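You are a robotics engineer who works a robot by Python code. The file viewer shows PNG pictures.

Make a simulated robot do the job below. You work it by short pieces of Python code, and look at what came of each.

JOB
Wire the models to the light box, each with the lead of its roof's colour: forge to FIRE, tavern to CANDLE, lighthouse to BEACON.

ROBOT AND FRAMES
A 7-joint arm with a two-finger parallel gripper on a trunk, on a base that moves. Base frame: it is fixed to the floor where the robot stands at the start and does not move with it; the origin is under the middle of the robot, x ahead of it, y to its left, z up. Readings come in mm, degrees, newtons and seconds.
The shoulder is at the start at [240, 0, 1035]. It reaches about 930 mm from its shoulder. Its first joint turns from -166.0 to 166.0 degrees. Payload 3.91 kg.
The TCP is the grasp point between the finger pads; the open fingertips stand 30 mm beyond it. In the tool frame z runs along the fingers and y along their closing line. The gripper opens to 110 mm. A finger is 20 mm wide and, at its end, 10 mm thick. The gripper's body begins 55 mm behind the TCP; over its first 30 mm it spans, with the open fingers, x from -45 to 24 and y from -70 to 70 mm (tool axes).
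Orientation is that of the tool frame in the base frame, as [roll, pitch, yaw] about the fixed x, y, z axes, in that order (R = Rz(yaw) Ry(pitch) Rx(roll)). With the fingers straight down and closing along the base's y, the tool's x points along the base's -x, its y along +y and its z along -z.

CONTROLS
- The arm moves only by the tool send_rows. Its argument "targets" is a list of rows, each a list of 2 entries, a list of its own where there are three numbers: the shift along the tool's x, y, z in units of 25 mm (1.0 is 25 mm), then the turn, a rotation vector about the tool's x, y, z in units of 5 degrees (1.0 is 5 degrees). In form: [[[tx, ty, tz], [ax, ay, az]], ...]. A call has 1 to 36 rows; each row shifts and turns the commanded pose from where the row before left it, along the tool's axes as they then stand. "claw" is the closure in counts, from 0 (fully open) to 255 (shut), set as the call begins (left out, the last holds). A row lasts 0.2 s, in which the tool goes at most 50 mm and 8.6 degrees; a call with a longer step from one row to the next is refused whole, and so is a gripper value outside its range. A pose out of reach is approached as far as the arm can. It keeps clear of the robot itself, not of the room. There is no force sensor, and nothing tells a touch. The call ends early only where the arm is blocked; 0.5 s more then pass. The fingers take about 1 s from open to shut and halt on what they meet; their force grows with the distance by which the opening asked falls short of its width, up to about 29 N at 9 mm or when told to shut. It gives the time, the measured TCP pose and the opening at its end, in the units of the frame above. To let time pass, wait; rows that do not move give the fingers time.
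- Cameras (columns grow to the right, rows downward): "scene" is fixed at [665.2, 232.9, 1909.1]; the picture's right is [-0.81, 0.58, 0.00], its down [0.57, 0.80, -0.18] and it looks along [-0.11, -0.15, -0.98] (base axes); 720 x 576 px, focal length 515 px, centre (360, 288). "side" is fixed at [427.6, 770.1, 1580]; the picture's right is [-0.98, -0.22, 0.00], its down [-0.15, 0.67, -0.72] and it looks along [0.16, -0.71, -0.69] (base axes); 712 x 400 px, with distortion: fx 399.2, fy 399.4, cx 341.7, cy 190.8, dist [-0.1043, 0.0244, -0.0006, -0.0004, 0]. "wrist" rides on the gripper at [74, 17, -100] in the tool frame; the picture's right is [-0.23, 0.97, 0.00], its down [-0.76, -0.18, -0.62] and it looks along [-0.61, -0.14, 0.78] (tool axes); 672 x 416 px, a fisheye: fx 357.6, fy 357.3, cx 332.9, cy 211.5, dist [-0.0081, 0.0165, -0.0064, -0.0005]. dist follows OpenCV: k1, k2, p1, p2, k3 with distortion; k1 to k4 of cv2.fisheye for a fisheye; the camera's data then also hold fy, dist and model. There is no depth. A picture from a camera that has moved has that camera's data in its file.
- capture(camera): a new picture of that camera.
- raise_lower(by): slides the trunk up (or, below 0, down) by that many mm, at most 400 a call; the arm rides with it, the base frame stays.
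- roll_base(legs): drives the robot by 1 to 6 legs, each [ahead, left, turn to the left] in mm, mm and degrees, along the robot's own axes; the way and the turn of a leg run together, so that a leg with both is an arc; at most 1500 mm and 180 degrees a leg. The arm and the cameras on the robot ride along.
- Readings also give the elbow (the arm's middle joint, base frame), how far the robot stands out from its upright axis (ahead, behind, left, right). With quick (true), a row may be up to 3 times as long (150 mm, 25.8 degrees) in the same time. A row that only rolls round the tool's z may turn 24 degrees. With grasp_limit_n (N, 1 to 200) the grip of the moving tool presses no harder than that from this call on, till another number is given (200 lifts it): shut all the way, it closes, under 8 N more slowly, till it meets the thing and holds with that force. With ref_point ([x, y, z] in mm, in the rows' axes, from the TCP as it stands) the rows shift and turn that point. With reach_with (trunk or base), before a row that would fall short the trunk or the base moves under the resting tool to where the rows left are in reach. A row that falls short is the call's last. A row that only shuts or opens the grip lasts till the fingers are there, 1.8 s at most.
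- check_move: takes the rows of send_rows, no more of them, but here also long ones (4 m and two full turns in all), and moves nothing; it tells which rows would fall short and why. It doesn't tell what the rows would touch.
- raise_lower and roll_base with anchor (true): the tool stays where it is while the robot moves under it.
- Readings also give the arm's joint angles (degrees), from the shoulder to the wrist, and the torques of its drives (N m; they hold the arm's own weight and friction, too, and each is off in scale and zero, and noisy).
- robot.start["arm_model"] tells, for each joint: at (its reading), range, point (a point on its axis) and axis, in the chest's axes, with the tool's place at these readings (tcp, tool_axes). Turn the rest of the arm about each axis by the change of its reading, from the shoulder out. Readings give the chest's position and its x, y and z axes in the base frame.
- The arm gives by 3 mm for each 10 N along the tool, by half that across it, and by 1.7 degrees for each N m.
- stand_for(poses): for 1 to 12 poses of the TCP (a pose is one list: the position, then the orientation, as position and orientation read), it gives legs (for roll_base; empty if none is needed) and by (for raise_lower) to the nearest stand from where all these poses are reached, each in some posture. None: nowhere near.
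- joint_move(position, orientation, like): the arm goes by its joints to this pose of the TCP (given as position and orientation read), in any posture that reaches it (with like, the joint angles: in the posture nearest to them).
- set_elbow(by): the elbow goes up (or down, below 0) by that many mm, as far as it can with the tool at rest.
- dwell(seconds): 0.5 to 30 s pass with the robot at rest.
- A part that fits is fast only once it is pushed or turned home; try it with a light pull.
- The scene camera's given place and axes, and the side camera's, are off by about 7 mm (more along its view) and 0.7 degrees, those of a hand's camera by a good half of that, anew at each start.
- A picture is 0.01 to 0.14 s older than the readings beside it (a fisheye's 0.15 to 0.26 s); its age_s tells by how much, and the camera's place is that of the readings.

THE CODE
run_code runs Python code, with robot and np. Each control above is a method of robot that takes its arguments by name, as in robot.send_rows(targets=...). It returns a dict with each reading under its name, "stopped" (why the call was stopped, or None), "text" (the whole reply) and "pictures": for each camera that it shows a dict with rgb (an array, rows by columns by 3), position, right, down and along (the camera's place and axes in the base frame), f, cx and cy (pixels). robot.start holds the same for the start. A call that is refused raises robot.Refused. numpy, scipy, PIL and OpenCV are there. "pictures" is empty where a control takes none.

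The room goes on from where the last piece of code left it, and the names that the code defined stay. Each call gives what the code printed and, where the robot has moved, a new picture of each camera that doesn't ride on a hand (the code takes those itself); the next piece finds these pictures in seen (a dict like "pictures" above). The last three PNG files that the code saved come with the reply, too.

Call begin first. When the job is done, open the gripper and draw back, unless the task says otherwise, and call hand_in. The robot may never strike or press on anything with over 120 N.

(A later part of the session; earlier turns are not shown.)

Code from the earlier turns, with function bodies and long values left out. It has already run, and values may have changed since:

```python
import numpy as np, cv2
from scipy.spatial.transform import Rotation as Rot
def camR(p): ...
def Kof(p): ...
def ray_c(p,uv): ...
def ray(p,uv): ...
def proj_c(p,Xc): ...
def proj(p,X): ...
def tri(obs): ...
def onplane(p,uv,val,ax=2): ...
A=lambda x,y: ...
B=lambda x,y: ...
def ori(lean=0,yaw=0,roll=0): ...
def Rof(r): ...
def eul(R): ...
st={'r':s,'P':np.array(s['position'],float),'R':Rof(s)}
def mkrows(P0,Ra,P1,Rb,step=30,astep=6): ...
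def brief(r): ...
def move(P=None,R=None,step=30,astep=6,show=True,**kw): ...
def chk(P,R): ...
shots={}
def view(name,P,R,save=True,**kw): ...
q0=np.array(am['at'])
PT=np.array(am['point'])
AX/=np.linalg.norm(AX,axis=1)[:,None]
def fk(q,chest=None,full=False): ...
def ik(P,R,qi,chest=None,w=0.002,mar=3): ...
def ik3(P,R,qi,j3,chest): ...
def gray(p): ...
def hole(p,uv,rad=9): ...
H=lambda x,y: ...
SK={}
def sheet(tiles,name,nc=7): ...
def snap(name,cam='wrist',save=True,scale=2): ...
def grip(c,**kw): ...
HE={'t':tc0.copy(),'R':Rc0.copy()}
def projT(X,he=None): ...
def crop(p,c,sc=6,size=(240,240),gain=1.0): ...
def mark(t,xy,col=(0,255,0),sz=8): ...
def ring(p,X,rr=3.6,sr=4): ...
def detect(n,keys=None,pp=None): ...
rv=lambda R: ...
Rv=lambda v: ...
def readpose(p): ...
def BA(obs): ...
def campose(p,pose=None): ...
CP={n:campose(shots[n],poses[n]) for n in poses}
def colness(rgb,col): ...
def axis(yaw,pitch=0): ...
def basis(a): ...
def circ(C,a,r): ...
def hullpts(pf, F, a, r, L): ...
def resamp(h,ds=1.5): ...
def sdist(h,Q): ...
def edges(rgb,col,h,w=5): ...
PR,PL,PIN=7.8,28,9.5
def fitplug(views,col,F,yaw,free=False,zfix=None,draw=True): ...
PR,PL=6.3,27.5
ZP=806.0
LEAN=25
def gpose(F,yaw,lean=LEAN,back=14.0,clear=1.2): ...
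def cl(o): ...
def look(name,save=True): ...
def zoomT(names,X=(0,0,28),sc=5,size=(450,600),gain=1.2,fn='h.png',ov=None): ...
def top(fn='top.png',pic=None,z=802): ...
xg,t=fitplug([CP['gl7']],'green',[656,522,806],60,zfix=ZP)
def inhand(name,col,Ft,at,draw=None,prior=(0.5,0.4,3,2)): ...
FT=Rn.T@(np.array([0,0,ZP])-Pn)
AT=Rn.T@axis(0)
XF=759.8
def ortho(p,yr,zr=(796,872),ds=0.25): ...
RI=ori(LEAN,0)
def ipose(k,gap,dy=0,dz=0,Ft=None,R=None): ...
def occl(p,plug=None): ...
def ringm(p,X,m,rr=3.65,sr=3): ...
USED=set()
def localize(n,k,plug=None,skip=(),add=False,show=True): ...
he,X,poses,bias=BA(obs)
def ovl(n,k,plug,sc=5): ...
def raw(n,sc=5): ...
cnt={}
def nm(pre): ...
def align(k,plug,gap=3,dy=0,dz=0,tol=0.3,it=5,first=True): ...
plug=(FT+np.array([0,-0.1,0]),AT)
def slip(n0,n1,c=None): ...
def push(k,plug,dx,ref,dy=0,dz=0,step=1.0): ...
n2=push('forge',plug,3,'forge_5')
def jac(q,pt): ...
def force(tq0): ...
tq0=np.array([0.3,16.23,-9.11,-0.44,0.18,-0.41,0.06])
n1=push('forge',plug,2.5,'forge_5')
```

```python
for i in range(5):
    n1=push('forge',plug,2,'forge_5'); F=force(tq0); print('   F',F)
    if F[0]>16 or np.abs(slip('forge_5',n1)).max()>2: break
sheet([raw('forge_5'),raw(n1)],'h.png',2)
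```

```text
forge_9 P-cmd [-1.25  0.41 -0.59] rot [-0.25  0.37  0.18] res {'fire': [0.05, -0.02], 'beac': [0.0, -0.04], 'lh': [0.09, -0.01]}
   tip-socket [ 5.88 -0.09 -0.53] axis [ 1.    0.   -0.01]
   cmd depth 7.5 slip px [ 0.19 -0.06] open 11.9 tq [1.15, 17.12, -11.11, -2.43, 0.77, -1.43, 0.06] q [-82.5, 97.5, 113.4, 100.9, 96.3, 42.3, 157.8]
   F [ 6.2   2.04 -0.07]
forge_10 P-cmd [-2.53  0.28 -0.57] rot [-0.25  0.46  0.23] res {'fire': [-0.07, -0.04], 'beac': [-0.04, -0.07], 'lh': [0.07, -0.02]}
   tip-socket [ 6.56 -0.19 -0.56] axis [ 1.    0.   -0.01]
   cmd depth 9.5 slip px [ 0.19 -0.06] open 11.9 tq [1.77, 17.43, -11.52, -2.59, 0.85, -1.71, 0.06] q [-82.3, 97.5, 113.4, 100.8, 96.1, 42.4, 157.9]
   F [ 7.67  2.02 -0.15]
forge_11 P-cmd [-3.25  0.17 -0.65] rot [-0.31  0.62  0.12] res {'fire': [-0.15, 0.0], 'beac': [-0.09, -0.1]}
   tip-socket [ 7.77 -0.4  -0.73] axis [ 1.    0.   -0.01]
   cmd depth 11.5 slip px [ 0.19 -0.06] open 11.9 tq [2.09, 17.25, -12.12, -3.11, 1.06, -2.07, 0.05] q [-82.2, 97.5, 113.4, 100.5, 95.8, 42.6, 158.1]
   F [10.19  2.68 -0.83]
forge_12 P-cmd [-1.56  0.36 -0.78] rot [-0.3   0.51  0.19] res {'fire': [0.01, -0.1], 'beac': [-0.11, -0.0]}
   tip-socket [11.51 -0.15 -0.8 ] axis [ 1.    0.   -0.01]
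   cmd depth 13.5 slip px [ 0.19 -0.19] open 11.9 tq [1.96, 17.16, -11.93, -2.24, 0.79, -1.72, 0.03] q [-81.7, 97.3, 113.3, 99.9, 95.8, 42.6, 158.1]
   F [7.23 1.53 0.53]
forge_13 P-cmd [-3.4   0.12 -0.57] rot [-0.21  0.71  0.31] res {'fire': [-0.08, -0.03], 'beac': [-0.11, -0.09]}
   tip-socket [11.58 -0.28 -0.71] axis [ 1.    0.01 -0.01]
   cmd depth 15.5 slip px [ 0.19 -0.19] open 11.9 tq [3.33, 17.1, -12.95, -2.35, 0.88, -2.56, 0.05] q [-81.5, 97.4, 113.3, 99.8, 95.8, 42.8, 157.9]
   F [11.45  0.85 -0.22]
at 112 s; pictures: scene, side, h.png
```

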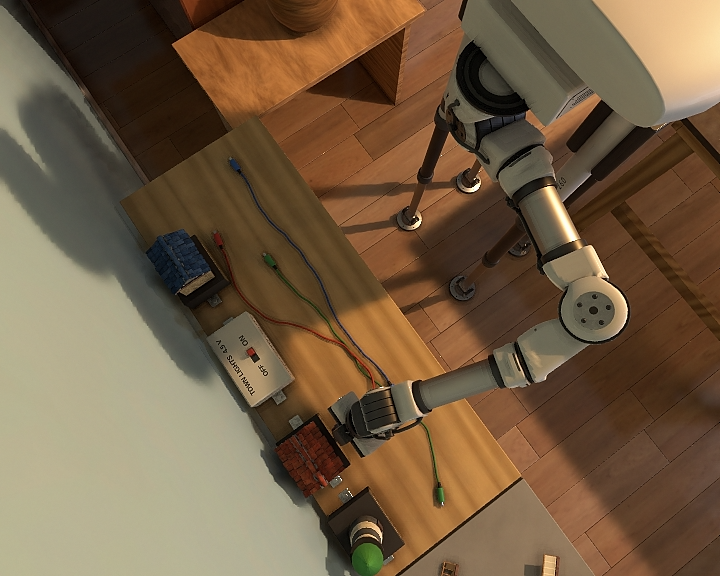

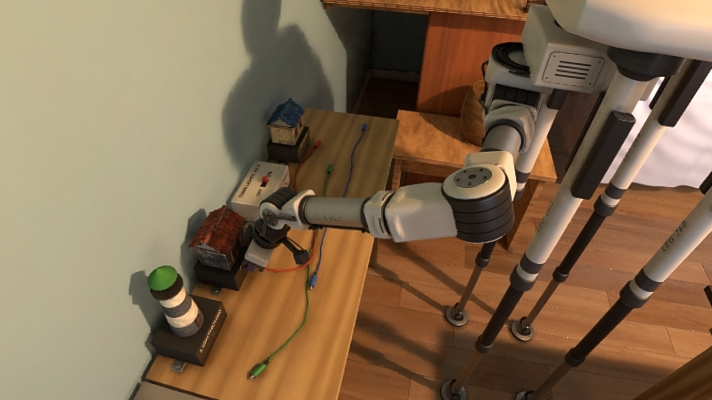

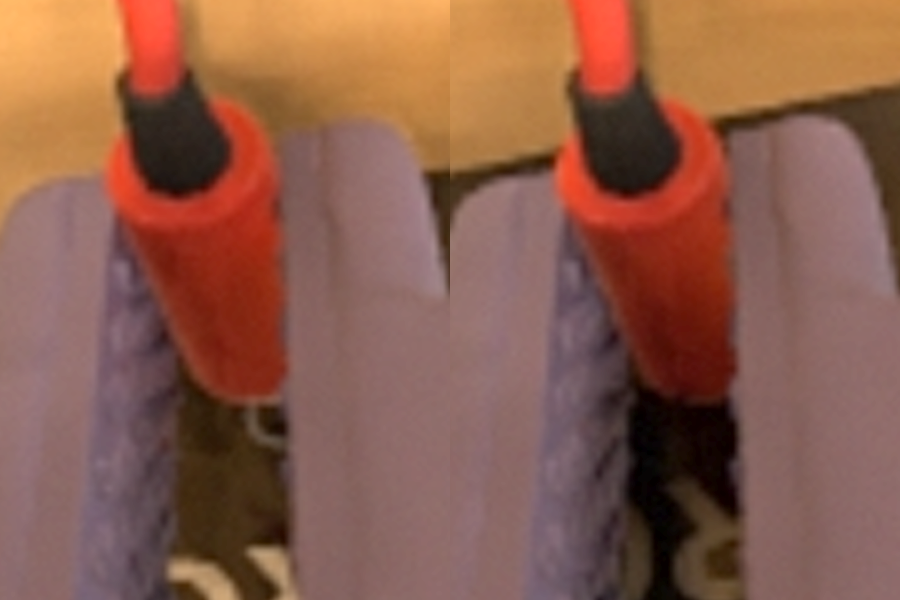

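```python
n1=push('forge',plug,1.5,'forge_5'); print('   F',force(tq0))
n1=push('forge',plug,-5,'forge_5'); print('   F',force(tq0))
n1=push('forge',plug,-1.8,'forge_5'); print('   F',force(tq0))
n1=push('forge',plug,4,'forge_5'); print('   F',force(tq0))
n1=push('forge',plug,-2,'forge_5'); print('   F',force(tq0))
print(grip(cl(32))); look('rl6',False)
move(st['P']-RI[:,2]*12+[0,0,25],step=8); USED.add('forge'); look('rl7')
sheet([raw(n1),raw('rl6')],'h.png',2)
```

```text
forge_14 P-cmd [-4.44 -0.23 -0.6 ] rot [-0.28  0.85  0.17] res {'fire': [-0.17, -0.02], 'beac': [-0.07, -0.15]}
   tip-socket [11.97 -0.75 -0.84] axis [ 1.    0.   -0.01]
   cmd depth 17.0 slip px [ 0.19 -0.06] open 11.9 tq [3.69, 17.82, -14.18, -4.11, 1.44, -3.36, 0.04] q [-81.4, 97.3, 113.3, 99.5, 95.2, 43.0, 158.5]
   F [16.89  3.09 -1.05]
forge_15 P-cmd [-0.34  0.43 -0.87] rot [-0.27  0.31  0.2 ] res {'fire': [0.05, -0.07], 'beac': [-0.02, -0.01]}
   tip-socket [11.33 -0.06 -0.76] axis [ 1.    0.   -0.01]
   cmd depth 12.0 slip px [ 0.19 -0.19] open 11.9 tq [0.85, 17.29, -10.6, -1.86, 0.6, -1.09, 0.09] q [-81.8, 97.3, 113.3, 100.1, 96.1, 42.4, 157.9]
   F [3.85 1.5  0.65]
forge_16 P-cmd [ 0.94  0.71 -0.74] rot [-0.24  0.02  0.22] res {'fire': [-0.0, 0.01], 'beac': [0.04, 0.0]}
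   tip-socket [10.93  0.24 -0.45] axis [ 1.  0. -0.]
   cmd depth 10.2 slip px [ 0.19 -0.19] open 11.9 tq [-0.8, 17.62, -9.42, -1.44, 0.36, -0.15, 0.07] q [-82.0, 97.3, 113.3, 100.3, 96.3, 42.2, 157.9]
   F [-1.75  1.63  2.28]
forge_17 P-cmd [-1.97  0.24 -0.52] rot [-0.28  0.58  0.13] res {'fire': [-0.11, 0.06], 'beac': [-0.07, -0.11]}
   tip-socket [11.76 -0.31 -0.58] axis [ 1.    0.   -0.01]
   cmd depth 14.2 slip px [ 0.19 -0.19] open 11.9 tq [1.82, 18.45, -12.37, -2.64, 0.85, -1.81, 0.07] q [-81.7, 97.3, 113.3, 99.9, 95.6, 42.6, 158.3]
   F [6.82 1.92 2.31]
forge_18 P-cmd [-0.41  0.3  -0.96] rot [-0.31  0.29  0.2 ] res {'fire': [0.02, -0.06], 'beac': [-0.03, 0.01]}
   tip-socket [11.47 -0.22 -0.84] axis [ 1.  0. -0.]
   cmd depth 12.2 slip px [ 0.19 -0.06] open 11.9 tq [0.88, 17.26, -10.42, -1.95, 0.63, -1.08, 0.07] q [-81.8, 97.3, 113.3, 100.1, 96.0, 42.4, 158.0]
   F [4.15 1.69 0.14]
31.6
t 125.3 pos [731.0, 294.3, 888.8] err [0.25 1.93 0.54] aerr [0.18 0.1  0.08] open 31.6 stop None 
   q [-83.6, 100.8, 110.5, 102.5, 93.1, 44.2, 158.6] elb [313.2, 351.2, 1205.2] tq [0.98, 15.54, -8.95, -1.26, 0.1, -0.4, 0.11]
at 126 s; pictures: scene, side, rl7.png, h.png
```

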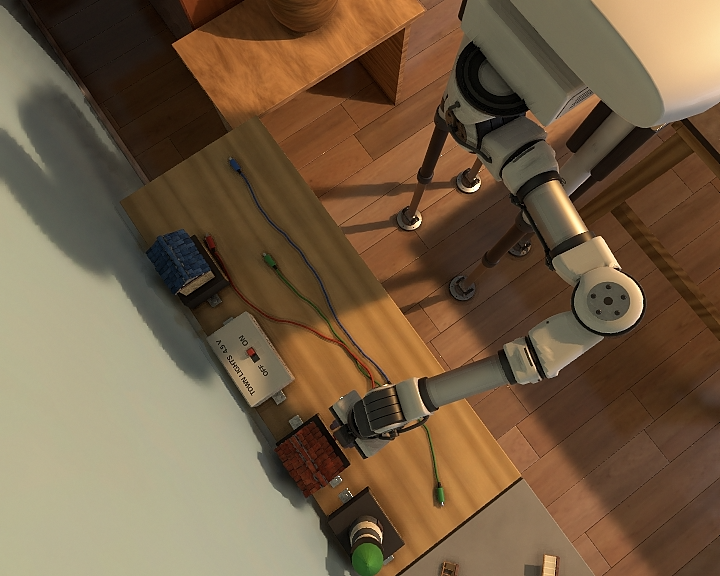

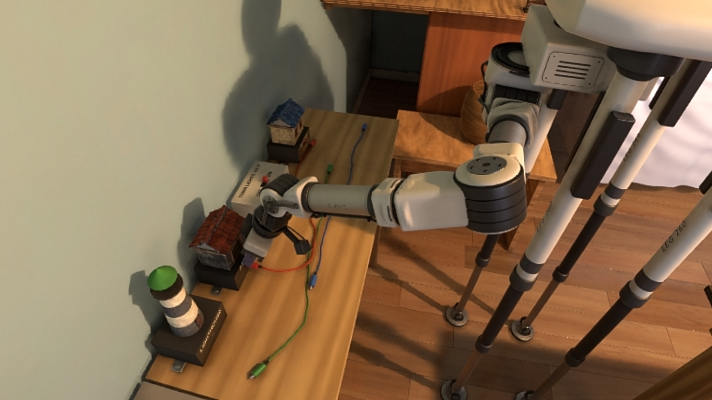

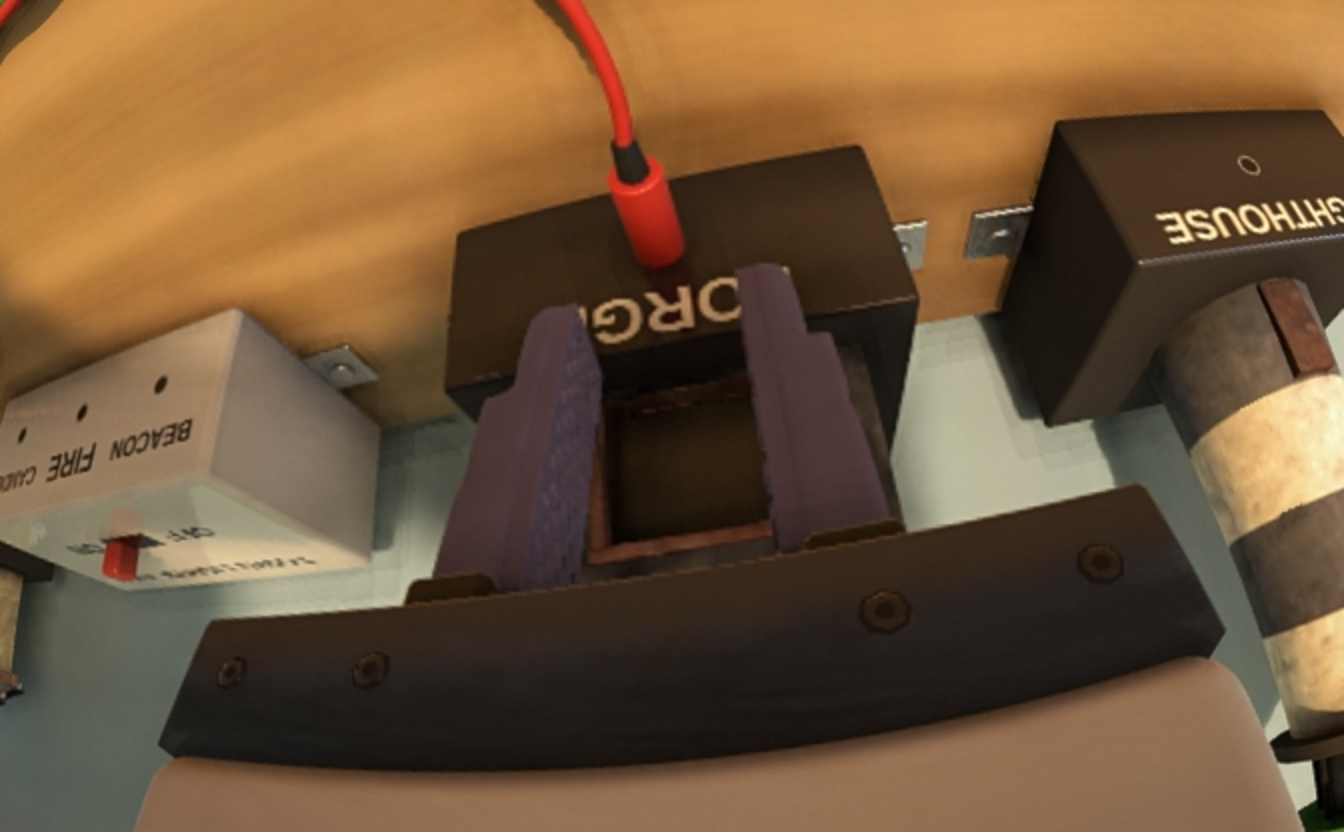

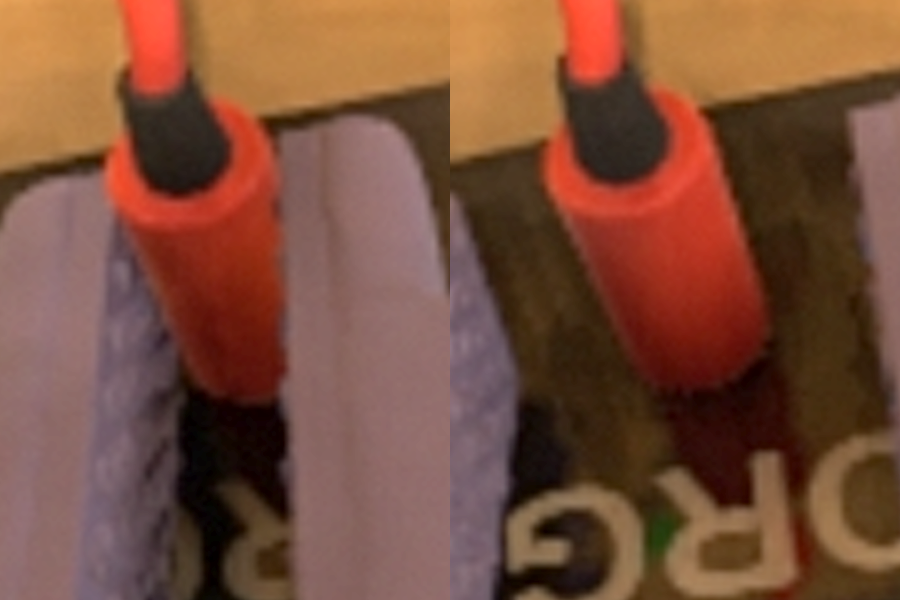

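```python
move([680,270,895],ori(15,45),step=15,astep=4,claw=cl(70))
move([690,290,870],ori(0,90),step=15,astep=5); p=look('rl8')
localize('rl8','forge')
x,t=fitplug([CP['rl8'],CP['rl7']],'red',[760,292.8,825.8],0); sheet(t,'h.png',2)
move([600,275,890],ori(LEAN,90),step=20,astep=4,claw=cl(40)); p=look('bl1')
```

```text
t 128.6 pos [678.8, 271.3, 894.7] err [-1.2  1.3 -0.3] aerr [-0.21 -0.2  -0.18] open 69.6 stop None 
   q [-80.3, 107.6, 112.2, 110.4, 96.1, 59.0, 102.9] elb [330.2, 335.8, 1243.7] tq [0.33, 15.14, -8.32, -1.43, 0.18, -0.01, 0.12]
t 131.0 pos [689.4, 290.3, 868.3] err [-0.6  0.3 -1.7] aerr [-0.   0.1  0.1] open 69.6 stop None 
   q [-76.1, 101.2, 112.4, 94.3, 79.6, 67.2, 76.0] elb [358.6, 336.2, 1207.0] tq [0.35, 17.62, -8.35, -1.36, 0.07, 0.09, 0.05]
rl8 P-cmd [-0.16 -0.06 -0.4 ] rot [ 0.   -0.07  0.09] res {}
red F [760.15 292.36 825.81] yaw,pitch,r,L [-0.07 -0.07  6.3  27.5 ] med res 0.46
t 133.5 pos [601.1, 275.5, 890.1] err [1.1 0.5 0.1] aerr [-0.5  -0.09  0.06] open 39.7 stop None 
   q [-82.0, 108.0, 114.2, 121.3, 106.7, 75.7, 47.8] elb [319.0, 337.5, 1252.7] tq [0.79, 14.59, -7.43, -1.08, 0.3, 0.36, 0.13]
at 134 s; pictures: scene, side, rl8.png, h.png, bl1.png
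```

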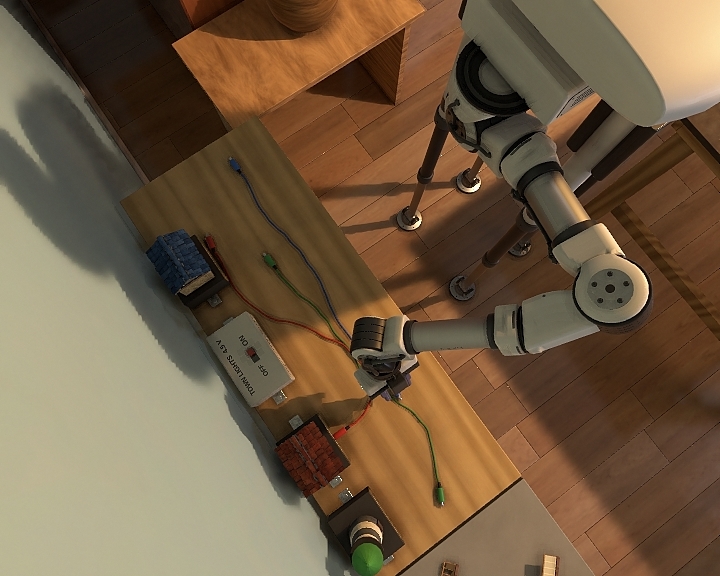

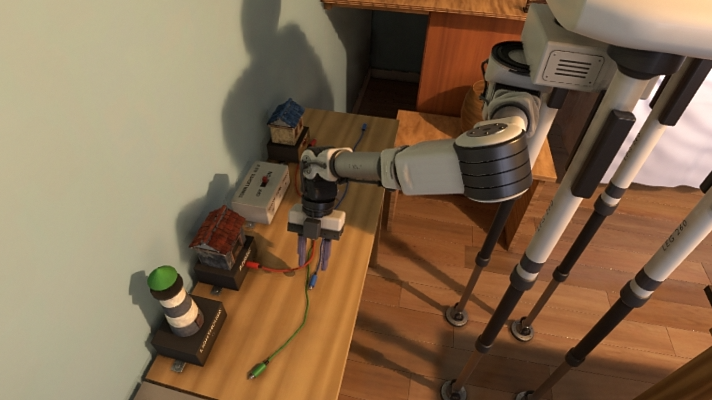

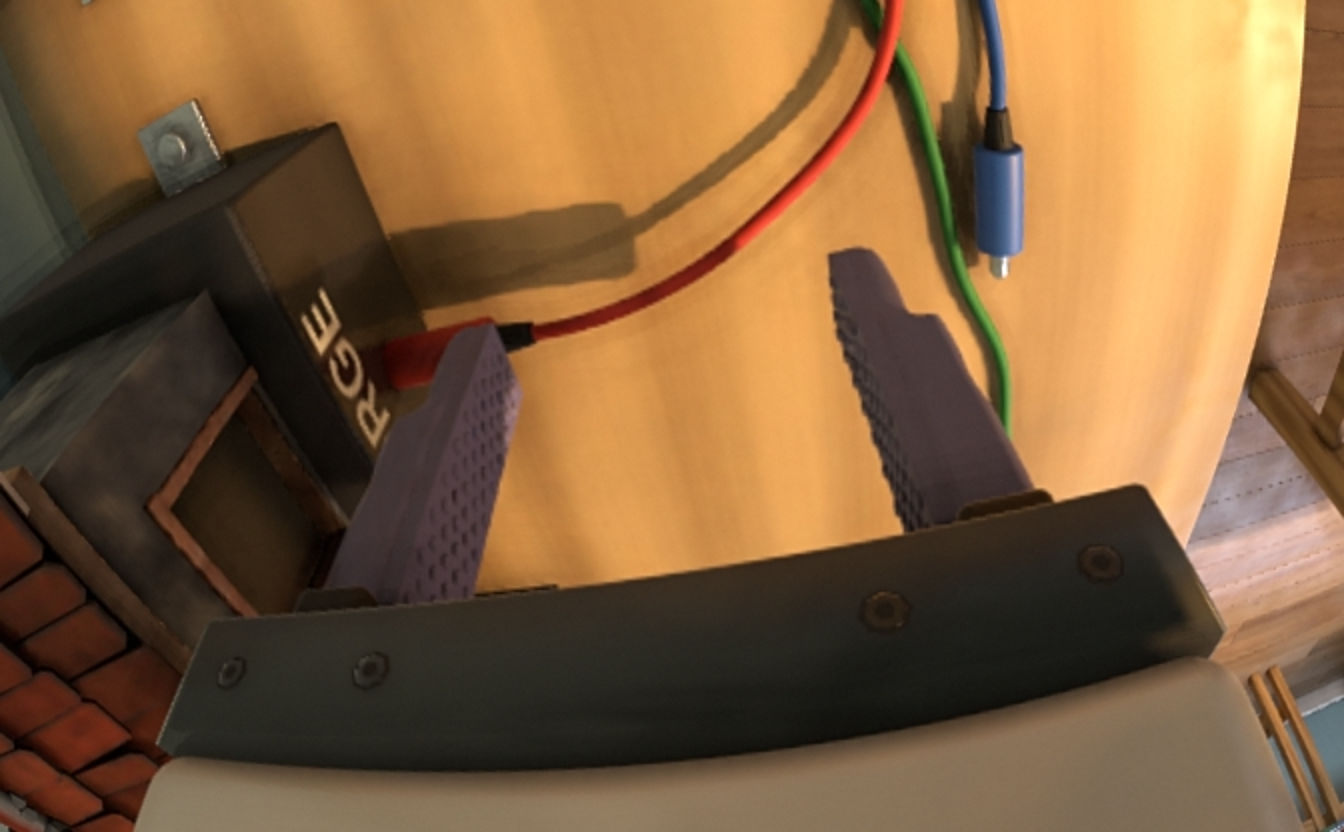

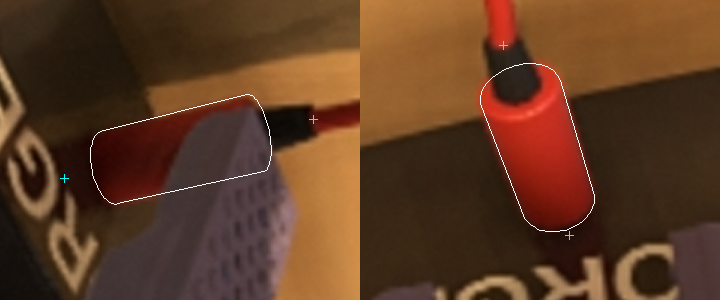

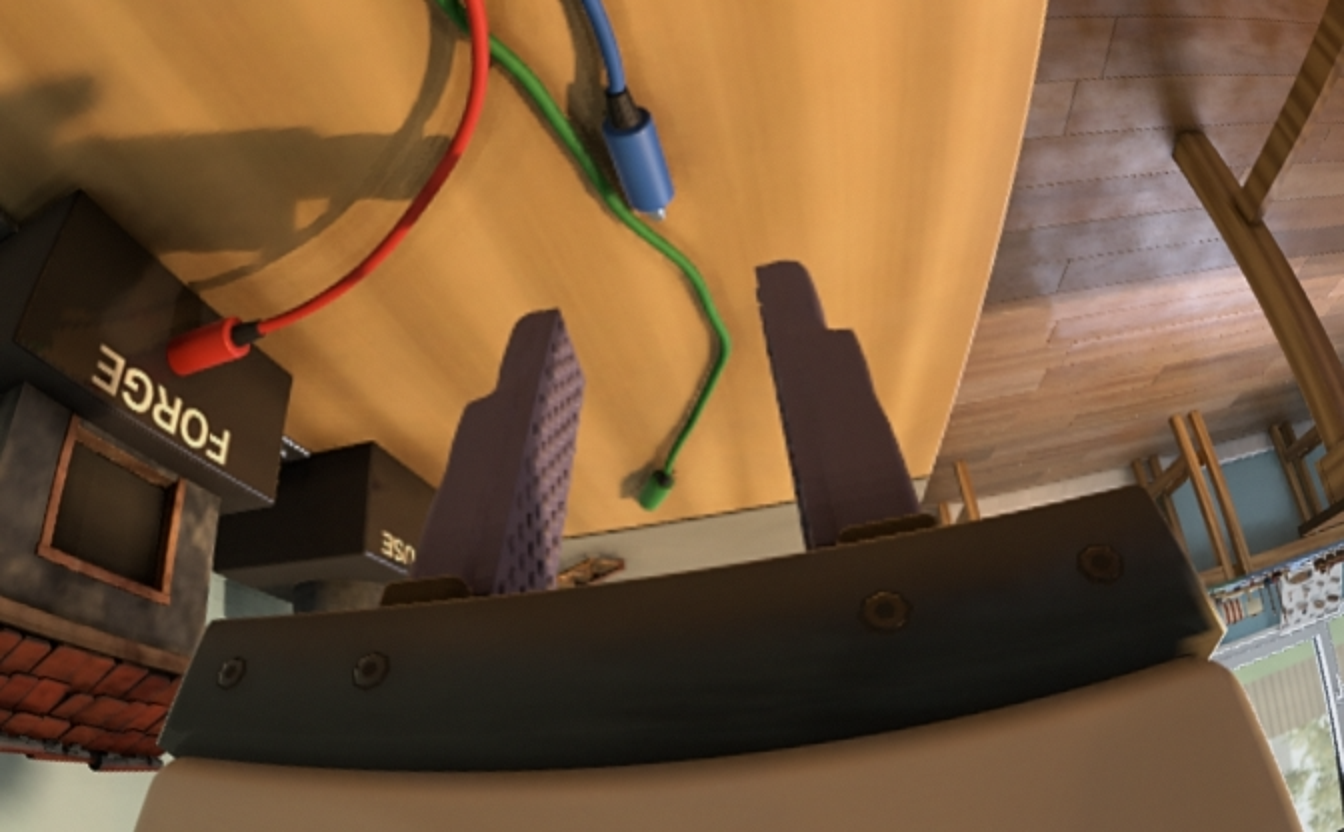

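```python
top()
```

```text
at 134 s; pictures: top.png
```

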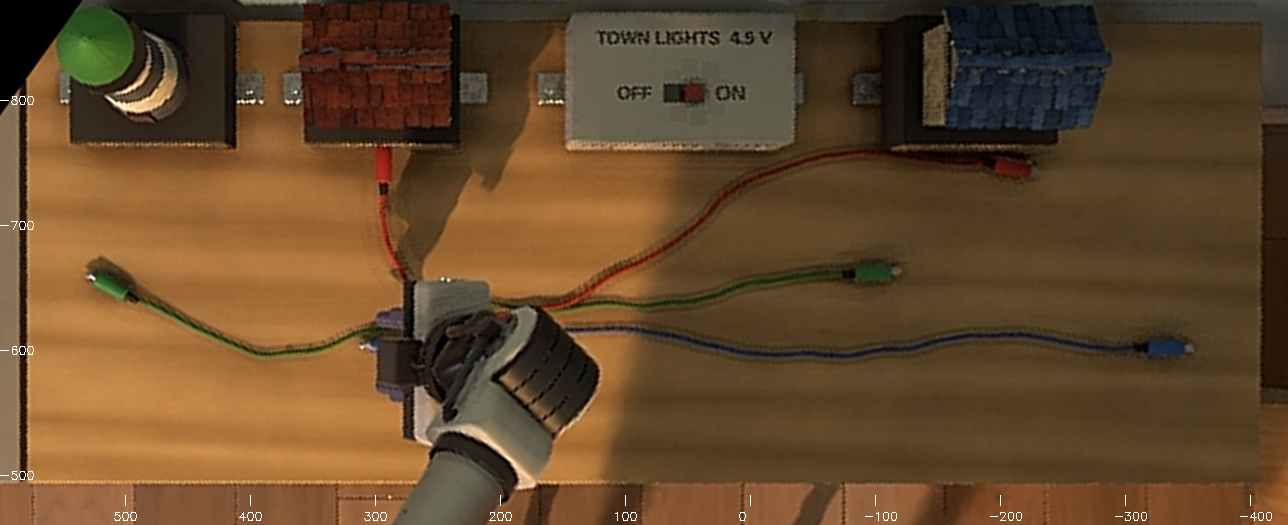

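```python
move([590,200,980],ori(LEAN,45),step=30,astep=6,claw=cl(34))
move([600,150,1080],ori(45,10),step=30,astep=6)
Pt=np.array([600,200,1080.]); Rt=ori(45,10)
q,e=ik(Pt,Rt,np.array([40,95,-100,120,-110,70,-80.])); print(q,e,st['r']['chest position'])
try:
    r=robot.joint_move(position=Pt.tolist(),orientation=eul(Rt),like=[float(x) for x in q]); st.update(r=r,P=Pt,R=Rt); brief(r); print(r['text'])
except robot.Refused as ex: print('refused',ex)
```

```text
t 136.2 pos [590.9, 200.5, 980.5] err [0.9 0.5 0.5] aerr [-0.19 -0.19  0.17] open 33.7 stop None 
   q [-94.9, 107.5, 94.4, 138.7, 107.4, 74.3, 85.6] elb [242.4, 345.8, 1258.2] tq [0.02, 11.53, -7.85, -1.06, 0.46, -0.03, 0.14]
t 137.8 pos [599.8, 166.9, 1050.8] err [ -0.2  16.9 -29.2] aerr [-2.91  5.74  9.85] open 33.7 stop None 
   q [-104.2, 108.3, 81.7, 146.4, 110.5, 63.2, 105.1] elb [190.9, 338.0, 1268.6] tq [0.25, 9.1, -6.82, -2.5, 0.72, -0.21, 0.08]
[  38.78  121.    -83.09  144.   -111.85   77.22  -73.26] 0.6744409239206023 [140.1, -0.2, 1150.9]
refused it found no way there; nothing moved
at 138 s; pictures: scene, side
```

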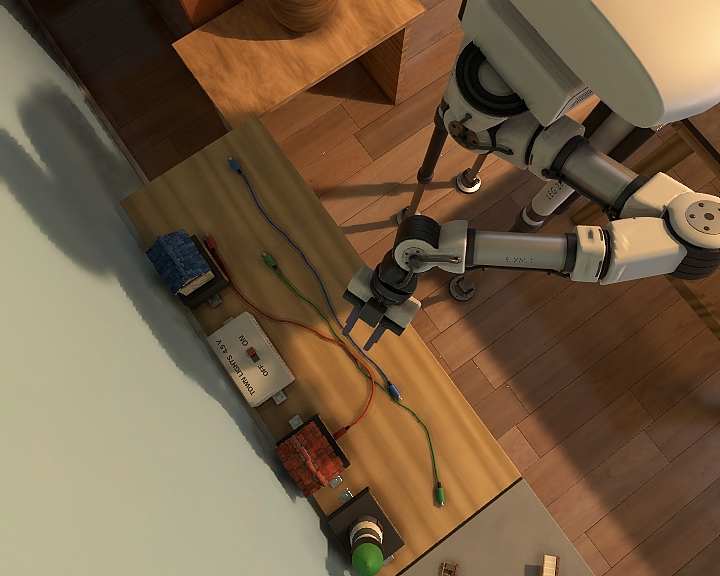

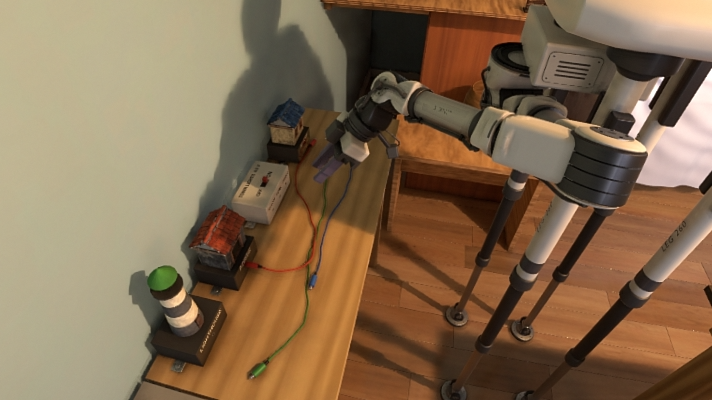

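```python
print(st['r']['text'])
def sync():
    st['r']=robot.dwell(seconds=0.5); st['P']=np.array(st['r']['position'],float); st['R']=Rof(st['r'])
sync()
tg2={'greenL':([650,512,832],61),'blueL':([603,275,832],90),'greenR':([660,-90,832],-95),'blueR':([600,-320,832],-90),'redcab':([710,10,832],-60),'redR':([690,-70,832],-90),'tav':([735,-167,852],0),'cand':([735,11,852],0),'beac':([735,115,852],0),'lh':([735,473,852],0)}
for ch in (1060,1155):
    for k,(P,yw) in tg2.items():
        q,e=ik(np.array(P,float),ori(25,yw),np.array([-60,95,105,120,-70,-60,-50.]),[140,0,ch]); print(ch,k,q.round(0),round(e,1),fk(q,[140,0,ch],True)[2][3].round(0))
for qq in ([-80,100,95,125,100,25,100],[-75,100,95,125,110,30,100],[-85,100,100,125,100,30,100]):
    P,R=fk(np.array(qq,float)); q2=np.array(qq,float); q2[4]-=180; q2[5]*=-1; q2[6]-=180
    print(P,R[:,2],R[:,0],fk(q2)[0],[fk((1-a)*np.array(qq)+a*q2)[0].round(0) for a in(.25,.5,.75)])
```

```text
time_s: 137.8
position: [599.8, 166.9, 1050.8]
orientation: [-178.3, 38.7, -159.0]
opening: 33.7
joint angles: [-104.2, 108.3, 81.7, 146.4, 110.5, 63.2, 105.1]
joint torques: [0.25, 9.1, -6.82, -2.5, 0.72, -0.21, 0.08]
elbow: [190.9, 338.0, 1268.6]
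out of reach, approached as far as the arm can: row 6 (row 6: joint 4 at its end (1 is at the shoulder); short by 16.0 mm and 6.0 degrees)
joints allow a turn about the tool's z of: [20.0, -300.0]
trunk travel left (down, up): [-667.0, 15.0]
robot x, y, heading: [-2.7, 1.0, -0.1]
stands out: [633.0, 340.0, 416.0, 340.0]
chest position: [140.1, -0.2, 1150.9]
chest axes: [[1.0, 0.0, -0.0002], [0.0, 1.0, 0.0], [0.0002, 0.0, 1.0]]
1060 greenL [-92.  98. 104.  87. -76. -63. -62.] 0.0 [ 264.  359. 1098.]
1060 blueL [ -86.  103.  104.  122.  -73.  -86. -128.] 0.0 [ 300.  350. 1131.]
1060 greenR [-59.  83.  92. 118. -98. -71.  38.] 0.0 [ 454.  288. 1014.]
1060 blueR [-26.  90.  97. 118. -86. -59.  -3.] 0.0 [ 579.  126. 1057.]
1060 redcab [-70.  88.  95. 117. -92. -62.  14.] 0.0 [ 397.  325. 1043.]
1060 redR [-59.  83.  92. 114. -98. -71.  38.] 0.0 [ 452.  289. 1014.]
1060 tav [-35.  98.  98. 116. -68. -76. -86.] 0.0 [ 553.  176. 1103.]
1060 cand [-62.  99.  99. 122. -70. -67. -67.] 0.0 [ 440.  297. 1111.]
1060 beac [-74.  99.  99. 119. -74. -60. -51.] 0.0 [ 370.  333. 1113.]
1060 lh [-85.  87.  89.  72. -93. -66.  15.] 0.0 [ 306.  355. 1040.]
1155 greenL [-89.  90. 111.  83. -69. -57. -65.] 0.0 [ 277.  360. 1142.]
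1155 blueL [ -85.   89.  111.  118.  -58.  -87. -129.] 0.0 [ 304.  355. 1134.]
1155 greenR [-58.  80. 105. 114. -91. -61.  42.] 0.0 [ 455.  282. 1083.]
1155 blueR [-24.  85. 108. 114. -76. -51.  -3.] 0.0 [ 580.  116. 1111.]
1155 redcab [-68.  85. 108. 113. -85. -51.  15.] 0.0 [ 407.  318. 1114.]
1155 redR [-59.  79. 103. 110. -92. -62.  41.] 0.0 [ 453.  283. 1079.]
1155 tav [-34.  86. 105. 113. -55. -75. -87.] 0.0 [ 556.  173. 1120.]
1155 cand [-60.  89. 108. 119. -56. -64. -69.] 0.0 [ 448.  295. 1137.]
1155 beac [-72.  92. 109. 116. -61. -56. -55.] 0.0 [ 383.  332. 1154.]
1155 lh [-84.  80.  95.  68. -90. -58.  17.] 0.0 [ 313.  349. 1092.]
[ 753.06   20.25 1038.68] [ 0.67 -0.49 -0.56] [-0.73 -0.55 -0.39] [ 753.1    20.25 1038.82] [array([ 737.,  -27., 1081.]), array([ 761.,  -19., 1118.]), array([ 782.,   14., 1097.])]
[ 762.41   -3.51 1031.15] [ 0.67 -0.45 -0.59] [-0.74 -0.4  -0.54] [ 762.43   -3.54 1031.29] [array([ 734.,  -65., 1070.]), array([ 757.,  -65., 1118.]), array([ 788.,  -25., 1101.])]
[729.86  83.57 983.05] [ 0.63 -0.37 -0.68] [-0.72 -0.62 -0.33] [729.91  83.57 983.18] [array([ 724.,   23., 1032.]), array([ 755.,   34., 1074.]), array([ 773.,   78., 1048.])]
at 138 s; pictures: scene, side
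```

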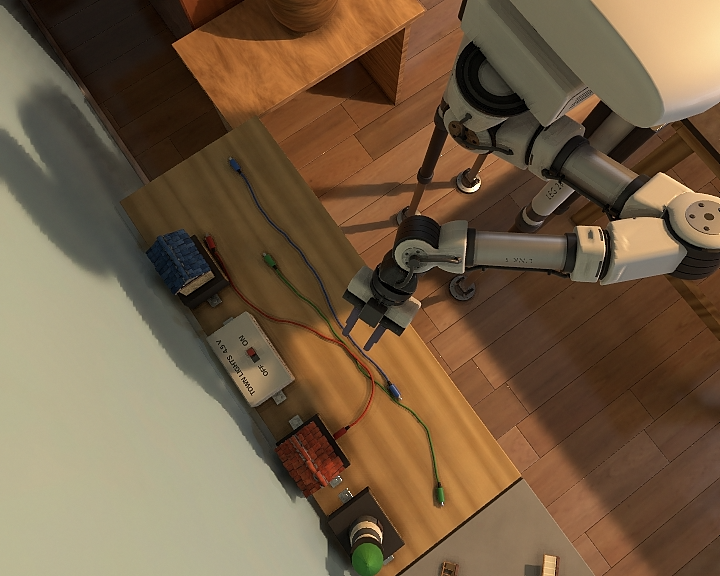

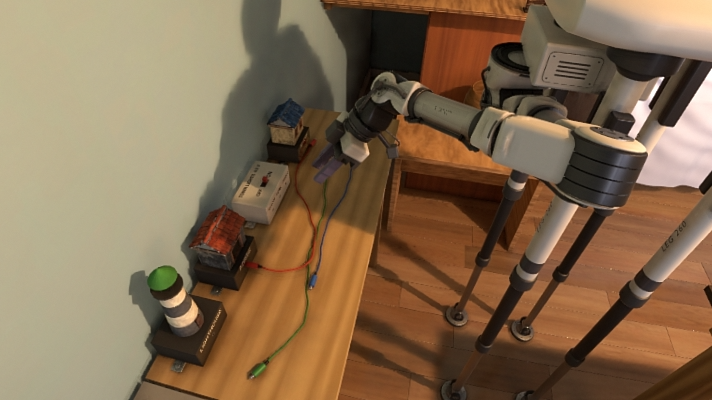

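```python
_move=move
def move(P=None,R=None,**kw):
    r=_move(P,R,**kw)
    if 'out of reach' in r['text'] or 'short' in r['text']:
        print(r['text']); sync(); raise RuntimeError('short')
    return r
qq=np.array([-97,104,92,143,105,32,100.]); P,R=fk(qq); q2=qq.copy(); q2[4]-=180; q2[5]*=-1; q2[6]-=180
path=np.array([fk((1-a)*qq+a*q2)[0] for a in np.linspace(0,1,9)]); print(path,R)
assert path[:,0].max()<720 and path[:,2].min()>980
u,_,vt=np.linalg.svd(R); R=u@vt
r=robot.joint_move(position=P.tolist(),orientation=eul(R),like=[float(x) for x in qq]); st.update(r=r,P=P,R=R); brief(r)
try:
    r=robot.joint_move(position=P.tolist(),orientation=eul(R),like=[float(x) for x in q2]); st.update(r=r,P=P,R=R); brief(r); print(r['text'])
except robot.Refused as ex: print('refused',ex)
```

```text
[[ 639.95   50.31 1028.59]
 [ 622.57    9.14 1042.7 ]
 [ 618.97  -17.44 1071.26]
 [ 629.13  -25.16 1101.25]
 [ 647.9   -15.18 1120.36]
 [ 666.65    6.38 1120.55]
 [ 675.85   30.36 1100.53]
 [ 668.01   47.31 1066.13]
 [ 639.99   50.28 1028.73]] [[-0.75 -0.13  0.65]
 [-0.47  0.8  -0.37]
 [-0.47 -0.58 -0.66]]
t 139.7 pos [640.0, 50.8, 1027.7] err [ 0.05  0.49 -0.89] aerr [ 0.07  0.13 -0.05] open 33.7 stop None 
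   q [-96.8, 103.2, 91.7, 142.9, 104.8, 33.0, 100.4] elb [233.3, 350.6, 1232.8] tq [0.25, 9.67, -7.25, -0.34, 0.23, -0.83, 0.1]
t 144.4 pos [640.1, 52.0, 1028.6] err [0.15 1.69 0.01] aerr [0.02 0.21 0.25] open 33.7 stop None 
   q [-97.0, 100.0, 91.5, 143.1, -74.0, -35.5, -79.1] elb [230.9, 357.9, 1215.5] tq [0.3, 10.24, -8.05, -0.13, 0.2, 0.86, 0.11]
time_s: 144.4
position: [640.1, 52.0, 1028.6]
orientation: [-138.8, 28.1, -147.8]
opening: 33.7
joint angles: [-97.0, 100.0, 91.5, 143.1, -74.0, -35.5, -79.1]
joint torques: [0.3, 10.24, -8.05, -0.13, 0.2, 0.86, 0.11]
elbow: [230.9, 357.9, 1215.5]
trunk travel left (down, up): [-667.0, 15.0]
robot x, y, heading: [-2.7, 1.0, -0.1]
stands out: [670.0, 340.0, 429.0, 340.0]
chest position: [140.3, -0.6, 1155.8]
chest axes: [[1.0, 0.0, -0.0001], [0.0, 1.0, 0.0], [0.0001, 0.0, 1.0]]
at 144 s; pictures: scene, side
```

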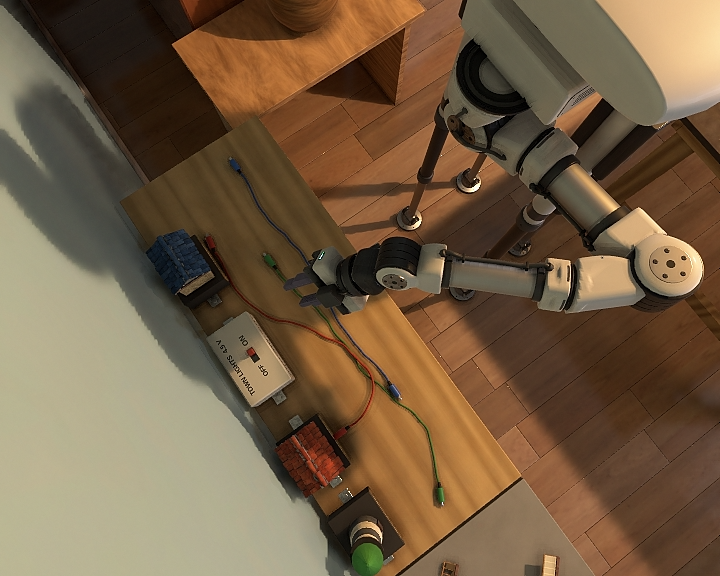

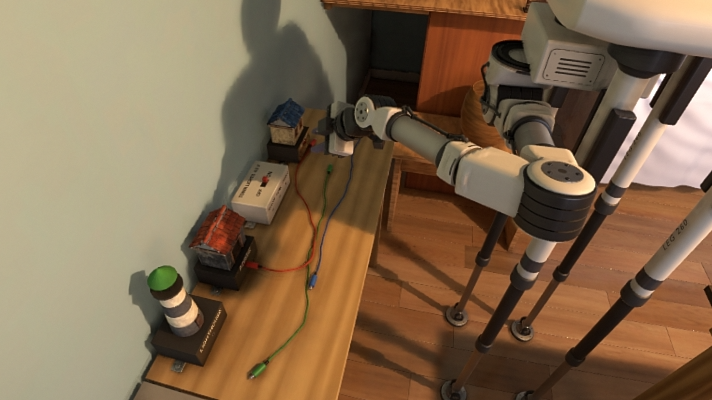

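```python
move([640,150,950],ori(LEAN,0),step=25,astep=5)
move([660,400,900],ori(LEAN,15),step=25,astep=5,claw=0)
move([690,473,868],ori(LEAN,0),step=20,astep=5); look('lh1')
move([680,455,875],ori(10,10),step=20,astep=5); look('lh2')
P,R=gpose(xg[:3],xg[3]); move(P+[0,0,45],R,step=20,astep=5,claw=cl(34)); p=look('gl8')
xg,t=fitplug([p],'green',xg[:3],xg[3],zfix=ZP); sheet(t,'h.png',1)
```

```text
t 146.4 pos [640.4, 150.0, 950.8] err [0.4 0.  0.8] aerr [-0.18  0.2  -0.28] open 33.7 stop None 
   q [-90.5, 106.3, 100.5, 133.5, -75.3, -53.5, -49.9] elb [273.1, 345.7, 1250.3] tq [0.96, 11.69, -7.85, -0.56, 0.44, 0.24, 0.07]
t 149.1 pos [659.8, 398.1, 899.4] err [-0.2 -1.9 -0.6] aerr [-0.16  0.27 -0.24] open 109.6 stop None 
   q [-96.5, 98.5, 107.2, 101.6, -85.3, -48.4, -22.8] elb [230.9, 358.9, 1196.6] tq [0.26, 16.42, -9.43, -0.47, 0.28, 0.55, 0.04]
t 150.6 pos [689.7, 473.6, 868.1] err [-0.3  0.6  0.1] aerr [-0.27 -0.   -0.03] open 109.6 stop None 
   q [-90.8, 89.8, 103.5, 78.0, -99.8, -52.6, 16.2] elb [266.9, 358.4, 1133.0] tq [0.6, 19.58, -8.86, 0.03, 0.01, 0.58, 0.06]
t 152.4 pos [680.4, 454.7, 874.6] err [ 0.4 -0.3 -0.4] aerr [ 0.08  0.12 -0.08] open 109.6 stop None 
   q [-84.3, 94.6, 107.9, 76.4, -98.9, -63.9, -0.1] elb [311.7, 354.1, 1175.0] tq [0.43, 19.74, -8.54, -1.49, 0.02, 0.14, 0.15]
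t 155.6 pos [644.2, 500.2, 877.6] err [ 0.14 -1.32  0.38] aerr [-0.17 -0.11  0.04] open 34.3 stop None 
   q [-89.2, 100.7, 115.6, 88.2, -77.2, -53.1, -68.6] elb [274.9, 354.7, 1203.9] tq [0.7, 18.23, -8.82, -2.17, 0.31, 0.11, 0.12]
green F [655.94 524.52 806.  ] yaw,pitch,r,L [61.55 -0.04  6.3  27.5 ] med res 0.3
at 156 s; pictures: scene, side, lh2.png, gl8.png, h.png
```

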